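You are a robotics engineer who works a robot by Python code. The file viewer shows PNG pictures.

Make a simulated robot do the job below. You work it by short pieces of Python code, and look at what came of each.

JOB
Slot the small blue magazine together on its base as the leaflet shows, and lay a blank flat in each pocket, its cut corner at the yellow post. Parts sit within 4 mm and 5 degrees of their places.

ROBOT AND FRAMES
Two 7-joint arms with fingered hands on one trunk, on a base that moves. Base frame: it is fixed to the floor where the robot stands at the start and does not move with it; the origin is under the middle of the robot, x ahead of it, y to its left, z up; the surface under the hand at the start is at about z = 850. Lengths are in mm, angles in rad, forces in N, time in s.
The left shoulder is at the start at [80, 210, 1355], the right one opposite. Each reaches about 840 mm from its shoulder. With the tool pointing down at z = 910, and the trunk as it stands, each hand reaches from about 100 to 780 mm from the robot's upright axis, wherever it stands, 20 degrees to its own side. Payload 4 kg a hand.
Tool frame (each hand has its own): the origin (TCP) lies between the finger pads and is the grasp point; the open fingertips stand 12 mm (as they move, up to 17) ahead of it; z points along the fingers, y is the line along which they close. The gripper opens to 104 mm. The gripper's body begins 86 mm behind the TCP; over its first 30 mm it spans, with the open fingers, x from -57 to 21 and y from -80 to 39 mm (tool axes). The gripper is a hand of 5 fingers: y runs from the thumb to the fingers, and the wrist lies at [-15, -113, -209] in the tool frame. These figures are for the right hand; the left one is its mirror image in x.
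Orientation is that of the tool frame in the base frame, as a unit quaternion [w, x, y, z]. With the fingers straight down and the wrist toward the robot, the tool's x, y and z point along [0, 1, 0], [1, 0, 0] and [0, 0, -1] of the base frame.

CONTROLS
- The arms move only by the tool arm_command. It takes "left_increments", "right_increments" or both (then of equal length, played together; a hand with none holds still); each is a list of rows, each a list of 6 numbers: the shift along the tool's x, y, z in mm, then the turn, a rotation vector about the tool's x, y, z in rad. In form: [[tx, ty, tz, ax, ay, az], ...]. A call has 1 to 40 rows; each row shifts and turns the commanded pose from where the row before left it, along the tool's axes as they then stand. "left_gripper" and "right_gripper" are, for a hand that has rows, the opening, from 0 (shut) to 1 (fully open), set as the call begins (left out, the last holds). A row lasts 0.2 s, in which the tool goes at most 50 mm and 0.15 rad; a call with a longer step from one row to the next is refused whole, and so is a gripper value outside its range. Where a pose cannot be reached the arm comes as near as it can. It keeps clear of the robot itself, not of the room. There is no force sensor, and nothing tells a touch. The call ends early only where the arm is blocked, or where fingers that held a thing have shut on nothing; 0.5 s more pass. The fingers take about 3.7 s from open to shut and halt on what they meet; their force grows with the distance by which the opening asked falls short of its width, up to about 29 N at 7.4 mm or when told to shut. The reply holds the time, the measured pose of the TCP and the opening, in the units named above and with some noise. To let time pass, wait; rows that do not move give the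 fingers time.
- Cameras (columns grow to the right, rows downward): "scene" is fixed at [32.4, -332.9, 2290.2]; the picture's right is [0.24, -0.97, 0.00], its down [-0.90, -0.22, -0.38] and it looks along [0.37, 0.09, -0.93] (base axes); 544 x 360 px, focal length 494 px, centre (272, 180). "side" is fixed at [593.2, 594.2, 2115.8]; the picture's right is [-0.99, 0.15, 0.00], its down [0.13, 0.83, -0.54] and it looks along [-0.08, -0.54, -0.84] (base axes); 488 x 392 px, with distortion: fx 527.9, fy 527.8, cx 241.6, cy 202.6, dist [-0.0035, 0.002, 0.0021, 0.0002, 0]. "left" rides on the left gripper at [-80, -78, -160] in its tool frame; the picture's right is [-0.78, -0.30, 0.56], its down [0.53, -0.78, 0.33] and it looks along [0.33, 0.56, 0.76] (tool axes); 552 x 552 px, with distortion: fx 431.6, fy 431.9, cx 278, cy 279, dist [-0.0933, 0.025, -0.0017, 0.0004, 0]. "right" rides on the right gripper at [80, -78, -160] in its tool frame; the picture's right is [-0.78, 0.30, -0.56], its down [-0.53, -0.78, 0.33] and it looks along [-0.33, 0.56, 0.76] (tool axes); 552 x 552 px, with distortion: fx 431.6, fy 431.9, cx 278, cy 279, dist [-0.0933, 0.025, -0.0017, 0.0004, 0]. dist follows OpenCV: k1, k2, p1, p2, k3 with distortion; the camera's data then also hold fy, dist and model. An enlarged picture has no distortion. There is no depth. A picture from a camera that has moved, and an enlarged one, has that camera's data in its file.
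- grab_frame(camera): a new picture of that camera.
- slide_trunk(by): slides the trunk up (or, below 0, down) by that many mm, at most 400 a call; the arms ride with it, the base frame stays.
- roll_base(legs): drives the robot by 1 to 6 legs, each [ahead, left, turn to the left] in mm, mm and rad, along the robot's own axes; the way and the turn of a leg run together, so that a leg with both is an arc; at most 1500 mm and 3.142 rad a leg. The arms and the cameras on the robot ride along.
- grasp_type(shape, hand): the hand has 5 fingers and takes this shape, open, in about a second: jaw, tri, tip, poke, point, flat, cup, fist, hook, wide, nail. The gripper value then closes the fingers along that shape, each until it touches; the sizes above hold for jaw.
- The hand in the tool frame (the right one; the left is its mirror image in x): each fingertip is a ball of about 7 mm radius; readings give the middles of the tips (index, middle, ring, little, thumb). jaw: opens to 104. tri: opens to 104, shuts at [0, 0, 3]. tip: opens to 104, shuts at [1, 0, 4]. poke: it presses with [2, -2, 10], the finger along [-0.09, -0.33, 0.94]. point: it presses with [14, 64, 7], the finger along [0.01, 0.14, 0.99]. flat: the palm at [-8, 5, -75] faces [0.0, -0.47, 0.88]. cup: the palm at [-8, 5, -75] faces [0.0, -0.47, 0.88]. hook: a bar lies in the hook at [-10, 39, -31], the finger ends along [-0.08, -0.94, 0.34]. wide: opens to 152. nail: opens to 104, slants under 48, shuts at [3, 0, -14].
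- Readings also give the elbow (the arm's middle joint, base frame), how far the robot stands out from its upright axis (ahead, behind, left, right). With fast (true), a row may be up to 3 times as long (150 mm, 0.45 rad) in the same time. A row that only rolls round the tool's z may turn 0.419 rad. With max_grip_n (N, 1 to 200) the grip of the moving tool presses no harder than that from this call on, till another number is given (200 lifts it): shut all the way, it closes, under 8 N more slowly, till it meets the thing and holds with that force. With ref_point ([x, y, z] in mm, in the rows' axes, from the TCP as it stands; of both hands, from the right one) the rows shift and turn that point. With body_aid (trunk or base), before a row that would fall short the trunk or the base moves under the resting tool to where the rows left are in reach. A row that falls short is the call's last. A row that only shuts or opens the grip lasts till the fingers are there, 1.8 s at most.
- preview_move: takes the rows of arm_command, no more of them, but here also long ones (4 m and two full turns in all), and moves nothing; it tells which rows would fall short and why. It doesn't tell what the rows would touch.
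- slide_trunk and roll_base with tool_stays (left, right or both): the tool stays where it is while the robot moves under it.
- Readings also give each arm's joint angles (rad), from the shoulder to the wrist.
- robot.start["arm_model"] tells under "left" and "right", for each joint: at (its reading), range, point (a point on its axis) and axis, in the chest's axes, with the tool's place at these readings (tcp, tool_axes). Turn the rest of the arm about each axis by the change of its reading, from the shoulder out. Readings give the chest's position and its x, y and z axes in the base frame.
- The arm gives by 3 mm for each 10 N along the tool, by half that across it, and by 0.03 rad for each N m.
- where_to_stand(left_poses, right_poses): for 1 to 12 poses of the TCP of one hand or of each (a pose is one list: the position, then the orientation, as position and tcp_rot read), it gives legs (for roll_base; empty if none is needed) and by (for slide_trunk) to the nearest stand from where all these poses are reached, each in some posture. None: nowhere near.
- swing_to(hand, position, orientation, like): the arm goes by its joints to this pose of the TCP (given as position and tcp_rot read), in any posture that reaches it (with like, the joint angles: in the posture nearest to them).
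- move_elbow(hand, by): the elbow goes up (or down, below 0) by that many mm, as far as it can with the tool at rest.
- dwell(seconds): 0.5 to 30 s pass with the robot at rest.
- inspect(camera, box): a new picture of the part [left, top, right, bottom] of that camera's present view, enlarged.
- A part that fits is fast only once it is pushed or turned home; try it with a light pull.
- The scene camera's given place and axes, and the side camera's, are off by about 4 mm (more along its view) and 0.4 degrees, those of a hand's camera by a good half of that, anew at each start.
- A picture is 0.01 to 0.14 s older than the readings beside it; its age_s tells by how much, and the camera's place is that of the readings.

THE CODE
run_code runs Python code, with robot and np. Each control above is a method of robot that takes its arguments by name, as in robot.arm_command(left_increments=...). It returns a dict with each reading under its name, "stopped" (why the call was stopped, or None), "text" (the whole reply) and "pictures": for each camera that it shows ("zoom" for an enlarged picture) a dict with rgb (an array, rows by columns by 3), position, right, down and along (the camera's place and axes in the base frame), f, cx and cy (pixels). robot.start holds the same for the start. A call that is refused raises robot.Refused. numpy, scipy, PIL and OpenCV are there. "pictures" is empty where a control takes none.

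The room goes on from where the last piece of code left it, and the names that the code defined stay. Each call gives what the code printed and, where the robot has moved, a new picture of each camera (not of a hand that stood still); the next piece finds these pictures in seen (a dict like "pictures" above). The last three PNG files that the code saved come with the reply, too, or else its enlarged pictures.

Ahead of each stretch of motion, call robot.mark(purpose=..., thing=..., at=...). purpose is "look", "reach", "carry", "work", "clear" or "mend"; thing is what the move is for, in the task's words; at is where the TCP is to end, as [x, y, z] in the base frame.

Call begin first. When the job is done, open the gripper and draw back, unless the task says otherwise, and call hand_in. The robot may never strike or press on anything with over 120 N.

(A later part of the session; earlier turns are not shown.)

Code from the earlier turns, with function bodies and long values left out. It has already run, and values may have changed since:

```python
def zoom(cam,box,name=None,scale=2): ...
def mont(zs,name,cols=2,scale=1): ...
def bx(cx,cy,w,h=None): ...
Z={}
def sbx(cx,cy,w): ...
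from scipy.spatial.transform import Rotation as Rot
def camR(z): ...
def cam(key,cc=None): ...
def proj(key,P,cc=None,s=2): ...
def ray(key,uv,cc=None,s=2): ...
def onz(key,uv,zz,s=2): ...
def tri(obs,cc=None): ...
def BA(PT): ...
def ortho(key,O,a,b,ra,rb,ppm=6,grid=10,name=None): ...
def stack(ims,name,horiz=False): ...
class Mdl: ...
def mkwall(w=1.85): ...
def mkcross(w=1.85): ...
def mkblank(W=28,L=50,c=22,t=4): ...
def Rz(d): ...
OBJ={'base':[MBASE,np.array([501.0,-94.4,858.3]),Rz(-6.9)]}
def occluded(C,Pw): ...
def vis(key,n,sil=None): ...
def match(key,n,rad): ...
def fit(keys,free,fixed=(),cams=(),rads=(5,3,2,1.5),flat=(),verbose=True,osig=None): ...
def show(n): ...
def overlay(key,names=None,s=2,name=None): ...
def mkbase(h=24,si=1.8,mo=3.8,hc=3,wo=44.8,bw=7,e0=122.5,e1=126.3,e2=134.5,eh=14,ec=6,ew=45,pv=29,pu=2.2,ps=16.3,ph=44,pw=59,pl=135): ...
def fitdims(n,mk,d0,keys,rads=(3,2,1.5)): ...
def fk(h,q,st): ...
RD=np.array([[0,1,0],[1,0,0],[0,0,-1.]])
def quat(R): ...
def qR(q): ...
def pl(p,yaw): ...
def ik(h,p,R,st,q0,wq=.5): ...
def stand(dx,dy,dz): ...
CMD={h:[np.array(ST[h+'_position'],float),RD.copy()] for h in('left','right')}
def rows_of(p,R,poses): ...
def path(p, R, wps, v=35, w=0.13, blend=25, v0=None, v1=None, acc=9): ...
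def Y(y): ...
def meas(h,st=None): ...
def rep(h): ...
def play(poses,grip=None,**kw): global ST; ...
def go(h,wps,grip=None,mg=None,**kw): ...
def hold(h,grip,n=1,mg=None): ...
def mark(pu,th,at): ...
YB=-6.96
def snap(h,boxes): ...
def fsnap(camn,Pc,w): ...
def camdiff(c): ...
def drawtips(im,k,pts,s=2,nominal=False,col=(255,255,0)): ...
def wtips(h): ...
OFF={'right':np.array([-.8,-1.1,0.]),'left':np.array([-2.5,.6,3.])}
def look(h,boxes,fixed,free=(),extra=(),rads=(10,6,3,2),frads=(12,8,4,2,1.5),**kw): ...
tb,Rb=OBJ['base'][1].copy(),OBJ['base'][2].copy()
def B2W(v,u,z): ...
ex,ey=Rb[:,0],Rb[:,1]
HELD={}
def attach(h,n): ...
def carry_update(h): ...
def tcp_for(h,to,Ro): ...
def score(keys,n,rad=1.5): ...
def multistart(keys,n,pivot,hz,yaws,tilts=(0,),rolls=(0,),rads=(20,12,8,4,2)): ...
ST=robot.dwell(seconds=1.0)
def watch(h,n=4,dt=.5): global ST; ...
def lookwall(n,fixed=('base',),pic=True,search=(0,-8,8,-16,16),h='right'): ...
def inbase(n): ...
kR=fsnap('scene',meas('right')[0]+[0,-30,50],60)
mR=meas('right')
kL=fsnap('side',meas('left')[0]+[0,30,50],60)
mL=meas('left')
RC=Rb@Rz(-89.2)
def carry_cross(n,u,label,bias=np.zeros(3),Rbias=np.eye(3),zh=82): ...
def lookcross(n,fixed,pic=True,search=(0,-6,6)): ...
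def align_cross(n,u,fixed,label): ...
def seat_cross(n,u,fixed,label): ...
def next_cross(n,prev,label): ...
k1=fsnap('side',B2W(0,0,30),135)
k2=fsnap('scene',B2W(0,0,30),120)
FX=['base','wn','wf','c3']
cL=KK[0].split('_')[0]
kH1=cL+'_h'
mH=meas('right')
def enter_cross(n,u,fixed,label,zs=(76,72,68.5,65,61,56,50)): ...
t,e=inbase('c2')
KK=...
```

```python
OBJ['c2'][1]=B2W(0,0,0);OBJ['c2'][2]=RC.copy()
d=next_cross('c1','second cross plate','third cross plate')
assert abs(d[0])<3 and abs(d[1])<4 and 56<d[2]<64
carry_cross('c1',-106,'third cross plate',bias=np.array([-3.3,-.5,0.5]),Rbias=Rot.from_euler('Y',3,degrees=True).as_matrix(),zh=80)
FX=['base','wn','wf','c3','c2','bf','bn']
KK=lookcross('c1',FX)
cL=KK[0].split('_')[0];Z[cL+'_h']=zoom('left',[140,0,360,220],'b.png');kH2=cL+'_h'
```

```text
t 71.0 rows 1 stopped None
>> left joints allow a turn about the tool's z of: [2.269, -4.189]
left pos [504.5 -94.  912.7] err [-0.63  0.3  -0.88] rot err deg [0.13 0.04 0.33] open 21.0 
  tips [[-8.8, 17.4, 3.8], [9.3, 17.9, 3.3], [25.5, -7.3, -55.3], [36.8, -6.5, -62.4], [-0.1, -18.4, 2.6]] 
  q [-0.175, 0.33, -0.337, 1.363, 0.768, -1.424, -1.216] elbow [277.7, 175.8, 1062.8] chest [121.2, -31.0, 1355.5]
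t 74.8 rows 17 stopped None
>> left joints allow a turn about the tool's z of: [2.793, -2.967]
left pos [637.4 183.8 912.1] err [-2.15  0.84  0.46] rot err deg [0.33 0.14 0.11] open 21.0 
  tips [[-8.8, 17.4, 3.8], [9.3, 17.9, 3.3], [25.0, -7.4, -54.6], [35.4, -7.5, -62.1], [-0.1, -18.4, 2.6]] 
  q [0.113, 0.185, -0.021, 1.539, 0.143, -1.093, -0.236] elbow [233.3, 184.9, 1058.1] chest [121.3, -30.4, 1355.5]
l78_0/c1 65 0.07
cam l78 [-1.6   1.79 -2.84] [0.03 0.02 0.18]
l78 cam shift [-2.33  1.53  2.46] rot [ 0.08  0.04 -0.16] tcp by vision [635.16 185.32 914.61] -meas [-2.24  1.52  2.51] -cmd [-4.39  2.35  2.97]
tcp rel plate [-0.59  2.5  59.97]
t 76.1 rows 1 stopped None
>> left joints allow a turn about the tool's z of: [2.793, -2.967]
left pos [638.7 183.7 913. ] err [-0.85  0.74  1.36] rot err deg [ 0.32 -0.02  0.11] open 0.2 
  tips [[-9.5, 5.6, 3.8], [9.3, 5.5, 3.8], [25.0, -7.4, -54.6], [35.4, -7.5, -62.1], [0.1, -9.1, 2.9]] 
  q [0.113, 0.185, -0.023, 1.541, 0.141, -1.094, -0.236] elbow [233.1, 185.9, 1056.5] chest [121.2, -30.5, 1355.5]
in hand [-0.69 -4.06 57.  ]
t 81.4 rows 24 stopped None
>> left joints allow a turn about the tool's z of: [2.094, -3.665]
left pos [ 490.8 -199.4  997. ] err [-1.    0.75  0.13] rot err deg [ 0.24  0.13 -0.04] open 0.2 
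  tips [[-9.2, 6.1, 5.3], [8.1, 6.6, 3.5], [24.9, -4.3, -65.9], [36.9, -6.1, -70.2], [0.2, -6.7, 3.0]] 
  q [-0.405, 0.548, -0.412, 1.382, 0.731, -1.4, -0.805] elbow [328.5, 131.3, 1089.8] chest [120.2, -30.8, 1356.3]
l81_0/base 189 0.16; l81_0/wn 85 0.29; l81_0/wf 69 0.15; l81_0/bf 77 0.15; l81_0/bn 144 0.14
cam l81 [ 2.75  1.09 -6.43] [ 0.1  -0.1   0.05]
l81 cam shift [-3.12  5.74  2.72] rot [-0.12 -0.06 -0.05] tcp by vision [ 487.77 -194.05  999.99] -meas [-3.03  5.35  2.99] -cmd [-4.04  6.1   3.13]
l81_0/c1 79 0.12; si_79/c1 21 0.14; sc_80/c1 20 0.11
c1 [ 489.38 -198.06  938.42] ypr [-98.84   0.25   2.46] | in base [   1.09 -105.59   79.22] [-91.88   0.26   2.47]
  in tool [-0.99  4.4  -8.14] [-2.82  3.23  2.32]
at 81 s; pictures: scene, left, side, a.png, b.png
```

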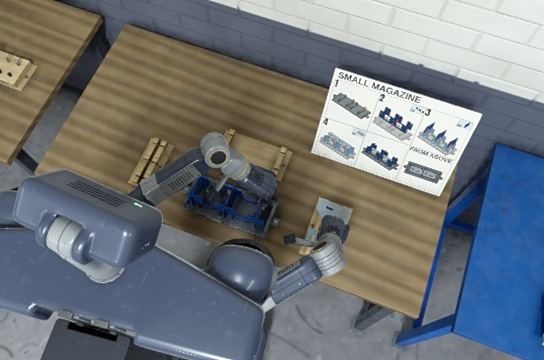

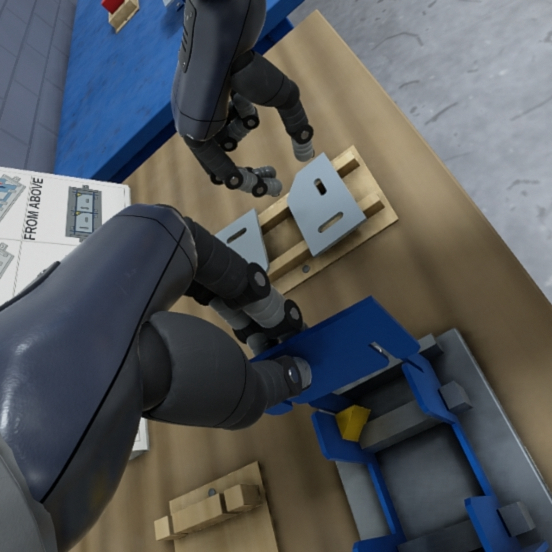

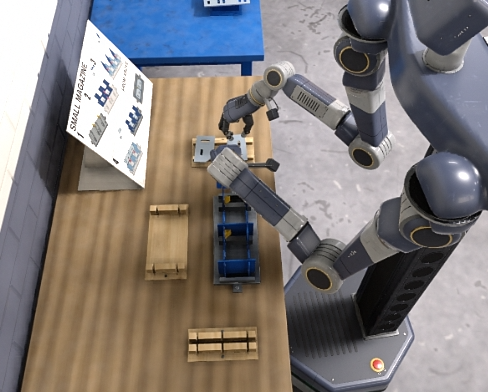

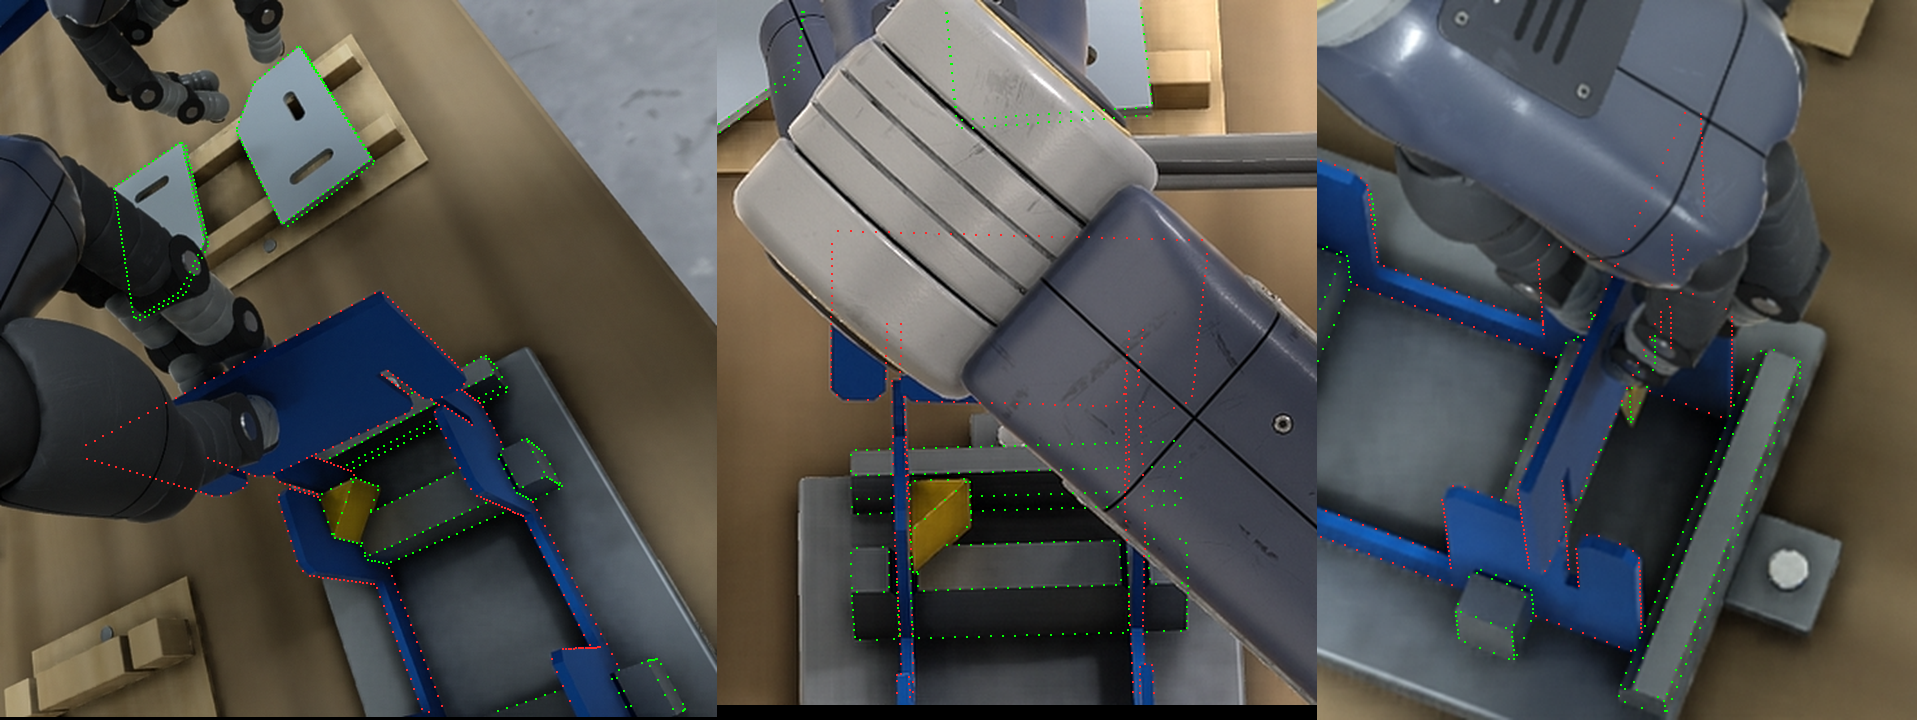

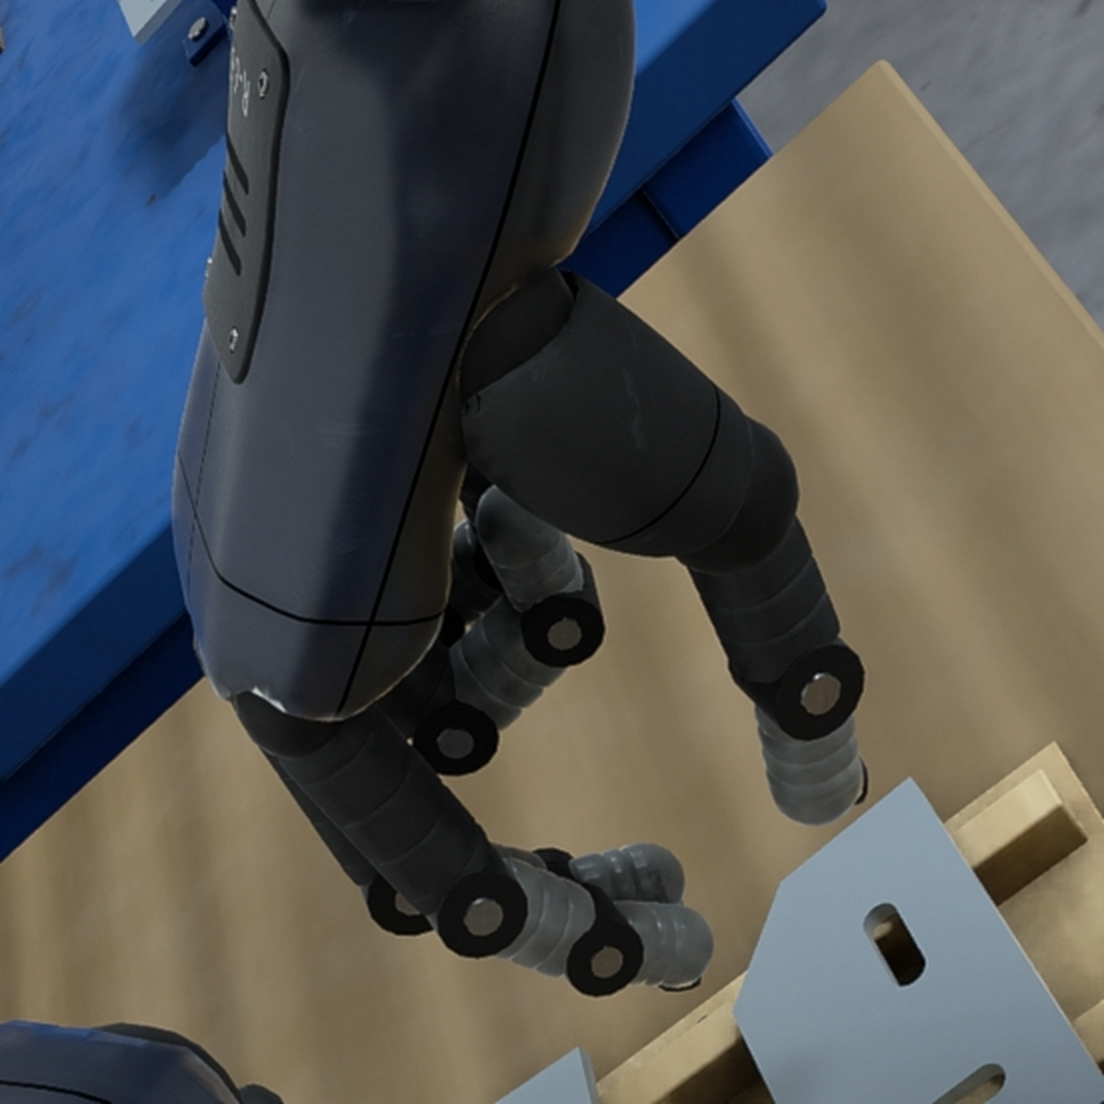

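```python
KK=enter_cross('c1',-106,FX,'third cross plate')
t,e=inbase('c1')
if abs(t[0])<2.5 and abs(t[1]+106)<1.3 and t[2]<54 and abs(e[2])<2.5:
    KK=seat_cross('c1',-106,FX,'third cross plate')
# where the curled ring finger's knuckles are, in the right tool frame
pt,Rt=mH;pt=pt+[0,0,-2]
def ontool(k,uv,x):
    p,d=ray(k,uv);p=(p-pt)@Rt;d=d@Rt;return p+d*(x-p[0])/d[0]
print('ring PIP',ontool(kH2,(456,743),-21),'ring DIP',ontool(kH2,(564,634),-18),'index PIP',ontool(kH2,(484,914),18),'thumb IP',ontool(kH2,(821,693),8))
```

```text
in hand [-2.7  -4.99 58.26]
t 83.3 rows 7 stopped None
>> left joints allow a turn about the tool's z of: [1.571, -3.316]
left pos [ 491.2 -200.9  969. ] err [-1.9  -0.6   1.52] rot err deg [0.08 0.26 0.07] open 0.2 
  tips [[-9.2, 6.1, 5.3], [8.1, 6.6, 3.5], [24.9, -4.3, -65.9], [36.9, -6.1, -70.2], [0.2, -6.7, 3.0]] 
  q [-0.41, 0.518, -0.403, 1.314, 0.733, -1.328, -0.806] elbow [321.5, 131.9, 1085.9] chest [120.2, -30.9, 1356.3]
l84_0/base 156 0.16; l84_0/wn 72 0.26; l84_0/wf 52 0.11; l84_0/bf 78 0.16; l84_0/bn 143 0.13
cam l84 [ 1.75  1.4  -7.58] [ 0.2  -0.1  -0.04]
l84 cam shift [-2.63  6.19  4.15] rot [-0.23  0.02 -0.04] tcp by vision [ 488.46 -195.37  973.48] -meas [-2.74  5.53  4.48] -cmd [-4.64  4.92  6.  ]
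l84_0/c1 62 0.10; si_82/c1 11 0.18; sc_83/c1 15 0.13
c1 [ 487.46 -199.13  909.4 ] ypr [-96.11   0.18   0.16] | in base [  -0.68 -106.88   50.2 ] [-89.15   0.19   0.17]
  in tool [-1.27  4.35 -5.62] [-2.89  3.7   2.66]
in hand [-3.25 -4.13 58.13]
t 85.5 rows 9 stopped None
>> left joints allow a turn about the tool's z of: [1.222, -3.142]
left pos [ 492.4 -198.8  917.9] err [-1.47  0.53  1.83] rot err deg [ 0.13 -0.04  0.24] open 0.2 
  tips [[-9.2, 6.1, 5.3], [8.1, 6.6, 3.5], [24.9, -4.3, -65.9], [36.9, -6.1, -70.2], [0.2, -6.7, 3.0]] 
  q [-0.415, 0.482, -0.401, 1.187, 0.75, -1.204, -0.913] elbow [314.1, 136.7, 1080.6] chest [119.6, -31.7, 1356.2]
l87_0/base 135 0.38; l87_0/wn 74 0.40; l87_0/wf 46 0.12; l87_0/bf 93 0.15; l87_0/bn 97 0.09
cam l87 [ 3.33  1.4  -5.98] [ 0.18 -0.2   0.02]
l87 cam shift [-3.45  5.7   2.09] rot [-0.25 -0.1  -0.03] tcp by vision [ 489.18 -193.83  920.5 ] -meas [-3.22  4.97  2.6 ] -cmd [-4.69  5.5   4.44]
l87_0/c1 37 0.10; si_85/c1 3 0.30; sc_86/c1 24 0.07
c1 [ 488.35 -198.25  859.38] ypr [-96.05  -0.06  -0.1 ] | in base [   0.09 -105.89    0.18] [-89.09  -0.05  -0.09]
  in tool [-0.85  4.93 -8.56] [-2.96  3.58  2.16]
ring PIP [-21.    24.75 -36.21] ring DIP [-18.    -2.02 -39.65] index PIP [ 18.    32.45 -33.78] thumb IP [  8.   -29.77 -16.31]
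at 86 s; pictures: scene, left, side, a.png
```

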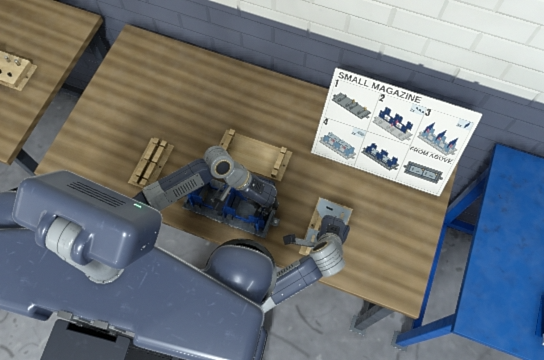

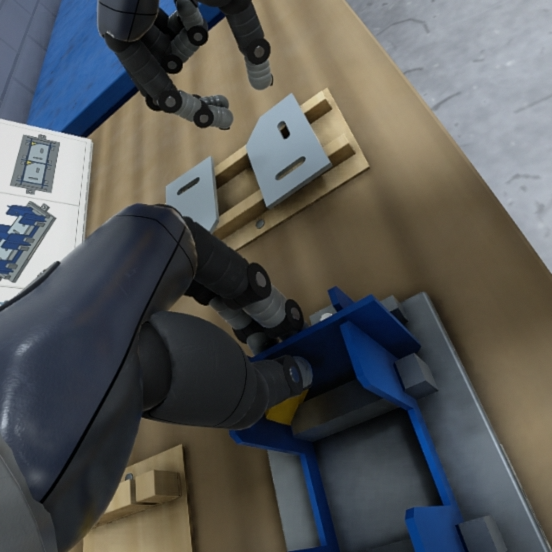

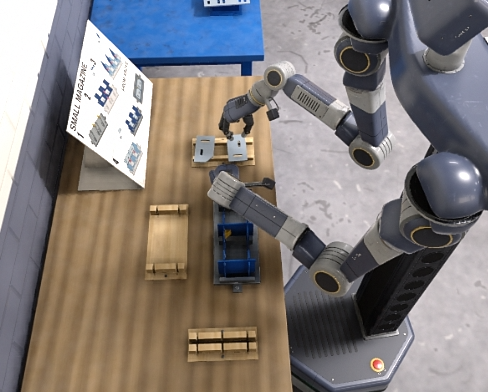

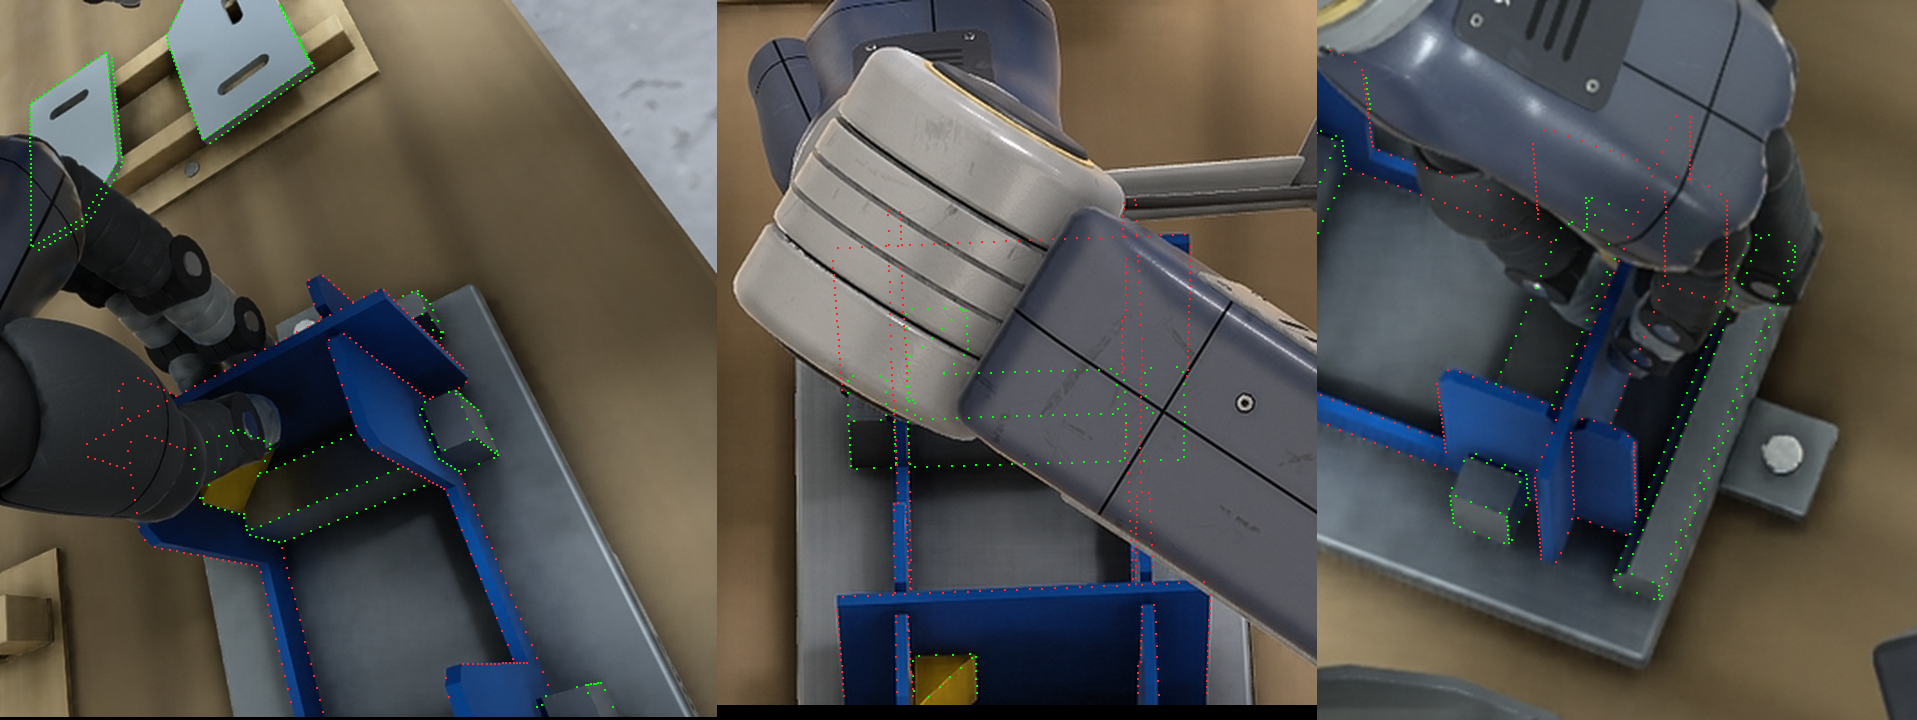

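```python
OBJ['c1'][1]=B2W(0,-106,0);OBJ['c1'][2]=RC.copy()
cL=KK[0].split('_')[0];Z[cL+'_h']=zoom('left',[100,0,280,180]);kH3=cL+'_h'
kS=fsnap('side',pt+[0,0,40],60)
ims=[ortho(k,pt+Rt[:,0]*-21,Rt[:,1],-Rt[:,2],(-20,55),(15,95),ppm=6,grid=5) for k in(kH1,kH2,kH3,kS)]
stack(ims,'a.png',True)
pl_,Rl=mL;pl_=pl_+[-2,0,0]
ims=[ortho(kL,pl_+Rl[:,0]*x,Rl[:,1],-Rl[:,2],(-30,55),(5,95),ppm=6,grid=5) for x in(36,50)]
pr_,Rr_=mR
ims+=[ortho(kR,pr_+Rr_[:,0]*-50,Rr_[:,1],-Rr_[:,2],(-30,55),(5,95),ppm=6,grid=5)]
stack(ims,'b.png',True)
```

```text
at 86 s; pictures: a.png, b.png
```

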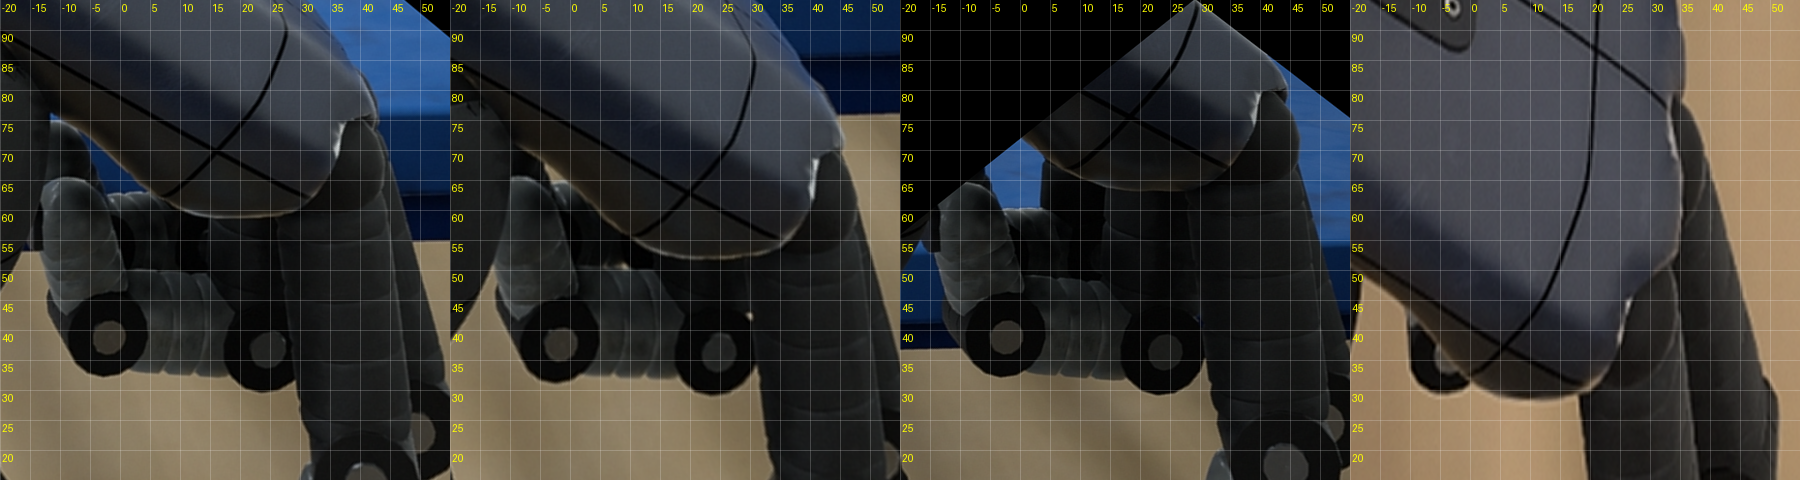

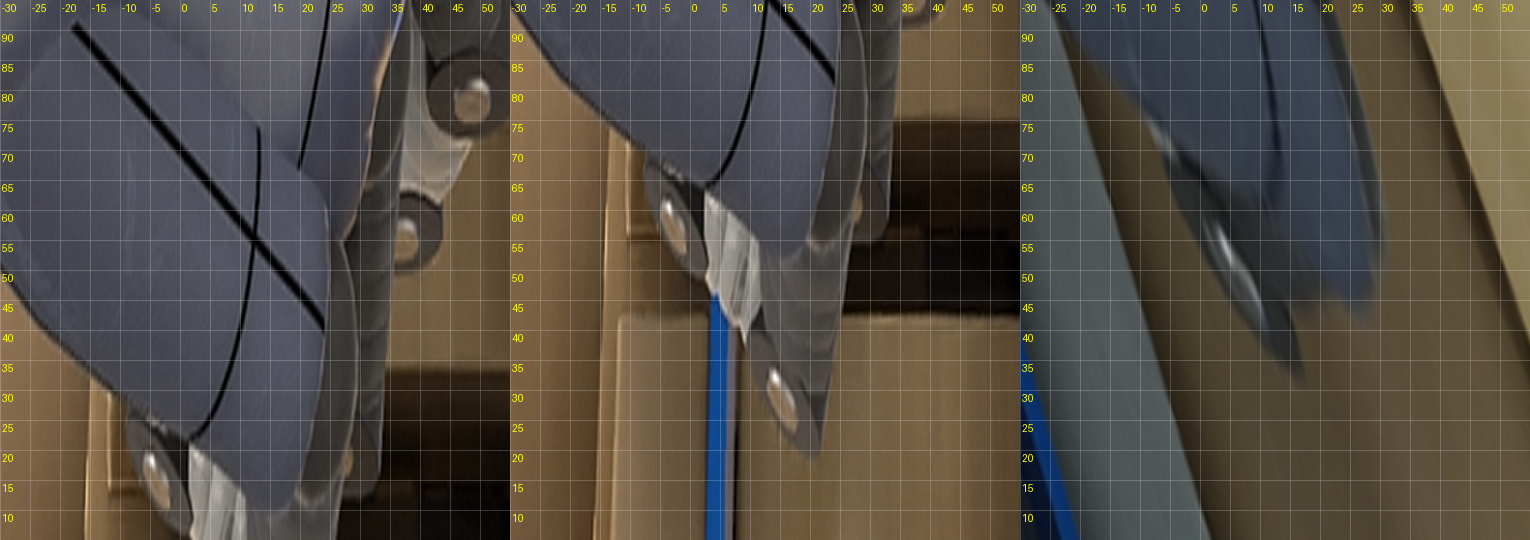

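```python
c,ks,tv=look('right',[[60,150,400,490]],['bn','bf'],rads=(6,3,2))
TP=np.array(ST['right_fingertips'])[[0,1,4]]@tv[1].T+tv[0]
def crop_at(k,Pc,s=3,w=620):
    im=drawtips(overlay(k,['bn','bf'],s=s),k,TP,s);u,v=proj(k,Pc,s=s);return im.crop((int(u-w/2),int(v-w/2),int(u+w/2),int(v+w/2)))
stack([crop_at(k,tv[0]) for k in(kH2,kH3,kS)],'a.png',True);print(meas('right')[0],TP)
```

```text
r89_0/bn 109 0.19; r89_0/bf 88 0.14
cam r89 [0.11 1.77 0.99] [ 0.1  -0.27 -0.02]
r89 cam shift [-0.89 -1.3  -1.29] rot [0.23 0.06 0.16] tcp by vision [ 450.99 -392.55  926.79] -meas [-0.81 -0.45 -1.71] -cmd [-1.96 -1.92 -2.33]
[ 451.8 -392.1  928.5] [[ 468.35 -384.53  923.47]
 [ 467.56 -402.71  922.52]
 [ 433.22 -391.47  923.69]]
at 86 s; pictures: a.png
```

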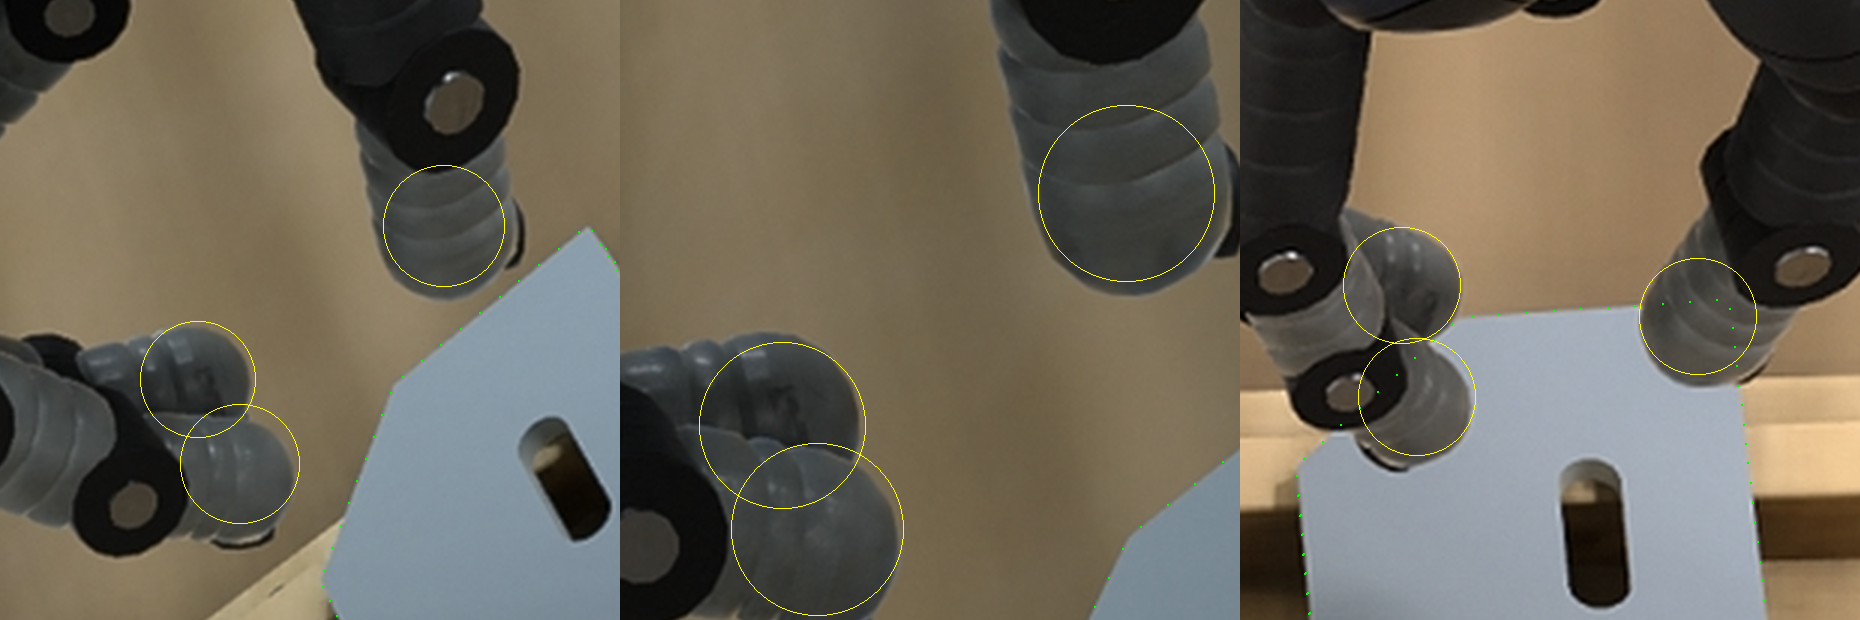

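```python
OFF['right']=np.array([-1.7,-1.4,-2.0])
p0,R0=CMD['left']
mark('clear','third cross plate',p0+[0,0,55])
play({'left':[tuple(CMD['left'])],'right':[tuple(CMD['right'])]},{'left':.2,'right':.70})
def blank_grasp(n,sg):
    t,R=OBJ[n][1:];R=R@Rz(0 if sg>0 else 180)
    return t+R@[-1.0,2.2,0.3],R@Rot.from_euler('Y',-2.5,degrees=True).as_matrix()@RD
g,Rg=blank_grasp('bn',1);g=g-OFF['right']
mark('reach','near blank',g)
A=path(*CMD['right'],[(g+[0,0,22],Rg),(g,Rg)],v=14,acc=5,v1=4,blend=8)
B=path(p0,R0,[(p0+[0,0,55],R0)],v=14,acc=5)
play({'right':A,'left':B})
c,ks,tv=look('right',[[40,150,440,550]],['bn','bf'],rads=(8,4,2))
def tips_in(n,tv):
    TP=np.array(ST['right_fingertips'])[[0,1,4]]@tv[1].T+tv[0];print('tips in',n,(TP-OBJ[n][1])@OBJ[n][2]);return TP
TP=tips_in('bn',tv)
c2_,ks2,_=look('left',[[120,40,400,320],[252,252,552,552]],['bn','bf','base','wn','wf','c1'],rads=(10,6,3,2))
stack([drawtips(overlay(ks[0],s=1.6),ks[0],TP,1.6),drawtips(overlay(ks2[0],s=1.8),ks2[0],TP,1.8)],'a.png',True)
```

```text
t 87.4 rows 1 stopped None
>> left joints allow a turn about the tool's z of: [1.222, -3.142]
>> right joints allow a turn about the tool's z of: [1.92, -1.222]
left pos [ 493.  -200.2  915.6] err [-0.87 -0.87 -0.47] rot err deg [0.13 0.07 0.12] open 22.8 
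  tips [[-9.2, 17.8, 4.1], [8.8, 17.4, 3.9], [24.4, -7.4, -56.2], [36.7, -8.0, -62.3], [-0.1, -19.0, 3.9]] 
  q [-0.415, 0.482, -0.401, 1.182, 0.752, -1.201, -0.916] elbow [314.1, 136.7, 1080.6] chest [120.6, -32.0, 1354.8]
right pos [ 452.3 -392.3  928.4] err [-0.65 -1.67 -0.72] rot err deg [0.25 0.07 0.03] open 70.7 
  tips [[8.5, 42.1, 4.3], [-8.9, 43.0, 3.9], [-25.0, -7.1, -55.0], [-36.0, -9.1, -60.8], [-0.1, -43.6, 3.4]] 
  q [0.654, -0.213, 0.173, 1.957, 0.48, -1.272, -0.773] elbow [136.9, -183.2, 1065.3] chest [120.6, -32.0, 1354.8]
t 89.3 rows 7 stopped None
>> left joints allow a turn about the tool's z of: [1.571, -3.316]
>> right joints allow a turn about the tool's z of: [2.269, -3.665]
right pos [ 450.9 -387.4  869.7] err [-2.9  -0.43 -1.72] rot err deg [-0.16  0.15  0.11] open 70.7 
  tips [[8.5, 42.1, 4.3], [-8.9, 43.0, 3.9], [-25.0, -7.1, -55.0], [-36.0, -9.1, -60.8], [-0.1, -43.6, 3.4]] 
  q [0.648, -0.281, 0.169, 1.794, 0.567, -1.037, -0.904] elbow [117.1, -178.3, 1072.8] chest [120.5, -31.9, 1354.8]
left pos [ 492.8 -199.4  970.2] err [-1.07 -0.07 -0.87] rot err deg [0.13 0.07 0.12] open 22.8 
  tips [[-9.2, 17.8, 4.1], [8.8, 17.4, 3.9], [24.4, -7.4, -56.2], [36.7, -8.0, -62.3], [-0.1, -19.0, 3.9]] 
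  q [-0.407, 0.522, -0.4, 1.318, 0.735, -1.337, -0.806] elbow [324.3, 135.9, 1084.9] chest [120.5, -31.9, 1354.8]
r90_0/bn 96 0.17; r90_0/bf 88 0.17
cam r90 [-0.44  0.31  0.34] [ 0.14 -0.18 -0.01]
r90 cam shift [-0.15  0.07 -0.62] rot [ 0.17 -0.02  0.15] tcp by vision [ 451.03 -386.65  868.85] -meas [ 0.13  0.75 -0.85] -cmd [-2.77  0.32 -2.56]
tips in bn [[ 40.02  12.53  -2.82]
 [ 40.98  -4.87  -2.38]
 [-45.61   3.55  -5.46]]
l91_0/bn 144 0.15; l91_0/bf 61 0.27; l91_1/base 193 0.46; l91_1/wn 76 0.31; l91_1/wf 76 0.19; l91_1/c1 38 0.34
cam l91 [ 3.66  1.3  -5.86] [ 0.11 -0.25 -0.  ]
l91 cam shift [-3.73  5.66  1.87] rot [-0.23 -0.14  0.04] tcp by vision [ 489.54 -194.33  972.6 ] -meas [-3.26  5.07  2.4 ] -cmd [-4.33  5.    1.53]
at 89 s; pictures: scene, right, left, side, a.png
```

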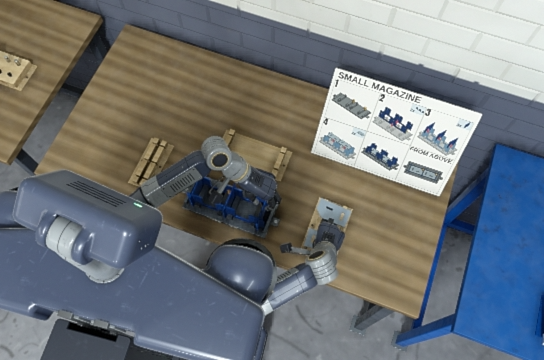

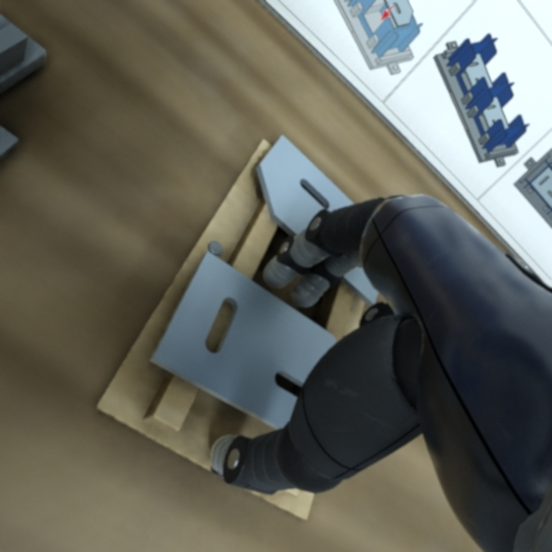

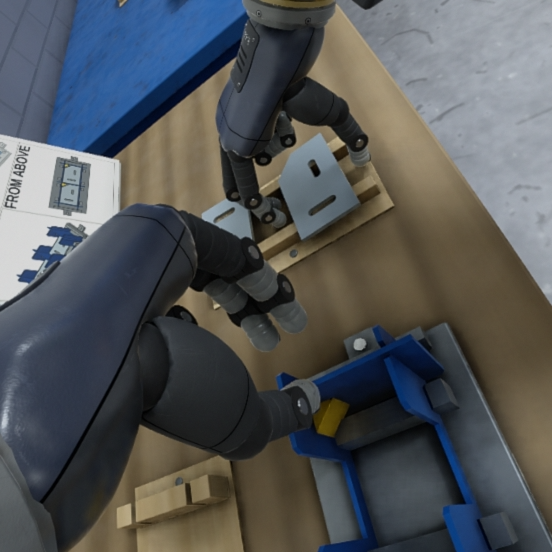

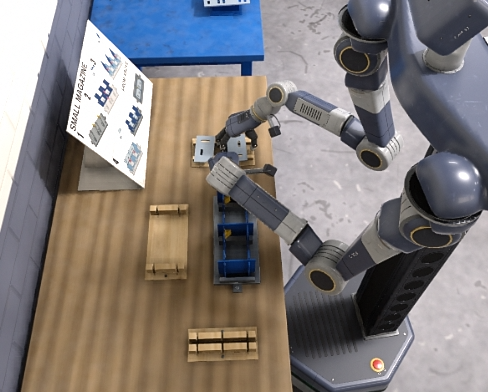

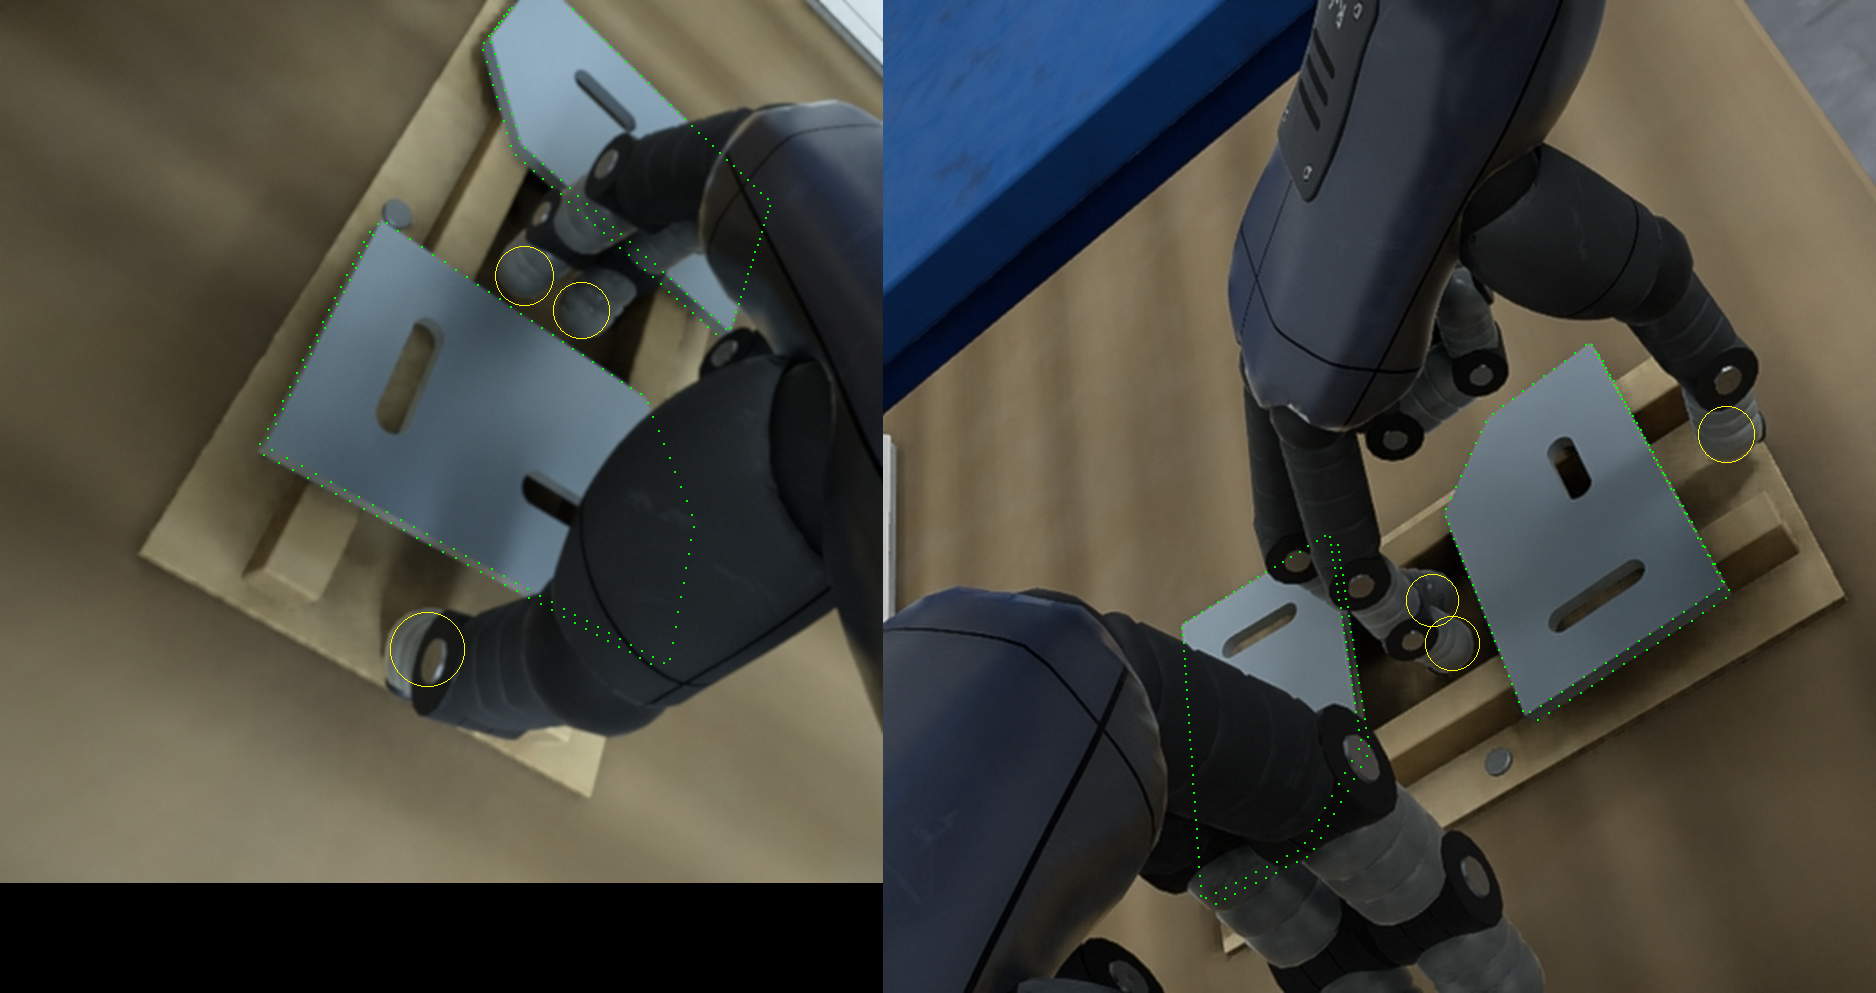

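```python
hold('right',0,1,mg=8)
c,ks,tv=look('right',[[40,150,440,550],[0,0,170,170]],['bf','base'],rads=(6,3,2))
c2_,ks2,_=look('left',[[120,40,400,320],[252,252,552,552]],['bf','base','wn','wf','c1'],rads=(10,6,3,2))
k1=fsnap('side',OBJ['bn'][1],80)
fit([ks[0],ks2[0],k1],['bn'],rads=(10,6,3,2),osig=(5,.1))
TP=tips_in('bn',tv)
stack([drawtips(overlay(ks[0],s=1.6),ks[0],TP,1.6),drawtips(overlay(ks2[0],s=1.8),ks2[0],TP,1.8)],'a.png',True)
t,R=OBJ['bn'][1:];yo=((tv[0]-t)@R)[1]
ortho(ks2[0],t+R[:,1]*(yo-21),R[:,0],R[:,2],(-60,70),(-15,80),ppm=7,grid=5,name='b.png');
```

```text
t 90.8 rows 1 stopped None
>> right joints allow a turn about the tool's z of: [2.269, -3.665]
right pos [ 450.7 -387.3  869.9] err [-3.1  -0.33 -1.52] rot err deg [-0.07  0.23  0.11] open 51.4 
  tips [[8.6, 33.0, 3.5], [-9.0, 33.5, 3.9], [-25.3, -6.7, -60.0], [-35.8, -8.4, -66.7], [-0.1, -33.0, 2.7]] 
  q [0.648, -0.281, 0.169, 1.794, 0.567, -1.037, -0.902] elbow [120.7, -176.0, 1074.5] chest [120.5, -32.0, 1354.8]
r92_0/bf 90 0.14; r92_1/base 17 0.31
cam r92 [-0.94 -0.67  0.37] [-0.11 -0.09 -0.02]
r92 cam shift [ 0.53  0.93 -0.57] rot [ 0.04  0.15 -0.01] tcp by vision [ 450.81 -386.29  869.08] -meas [ 0.11  1.01 -0.82] -cmd [-2.99  0.68 -2.34]
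l93_0/bf 72 0.13; l93_1/base 200 0.43; l93_1/wn 74 0.23; l93_1/wf 75 0.21; l93_1/c1 38 0.33
cam l93 [ 2.9   0.71 -5.73] [ 0.16 -0.22  0.02]
l93 cam shift [-3.43  4.92  2.42] rot [-0.24 -0.12 -0.01] tcp by vision [ 489.78 -195.28  973.55] -meas [-3.12  4.22  2.95] -cmd [-4.09  4.05  2.48]
r92_0/bn 71 0.18; l93_0/bn 137 0.19; si_94/bn 95 0.49
bn [ 450.52 -390.29  869.59] ypr [-3.94  0.22  0.13] | in base [ -14.19 -301.1    10.35] [3.02 0.21 0.14]
tips in bn [[ 33.12  12.68  -2.7 ]
 [ 33.67  -4.92  -3.02]
 [-32.84   3.84  -4.57]]
at 91 s; pictures: scene, right, side, a.png, b.png
```

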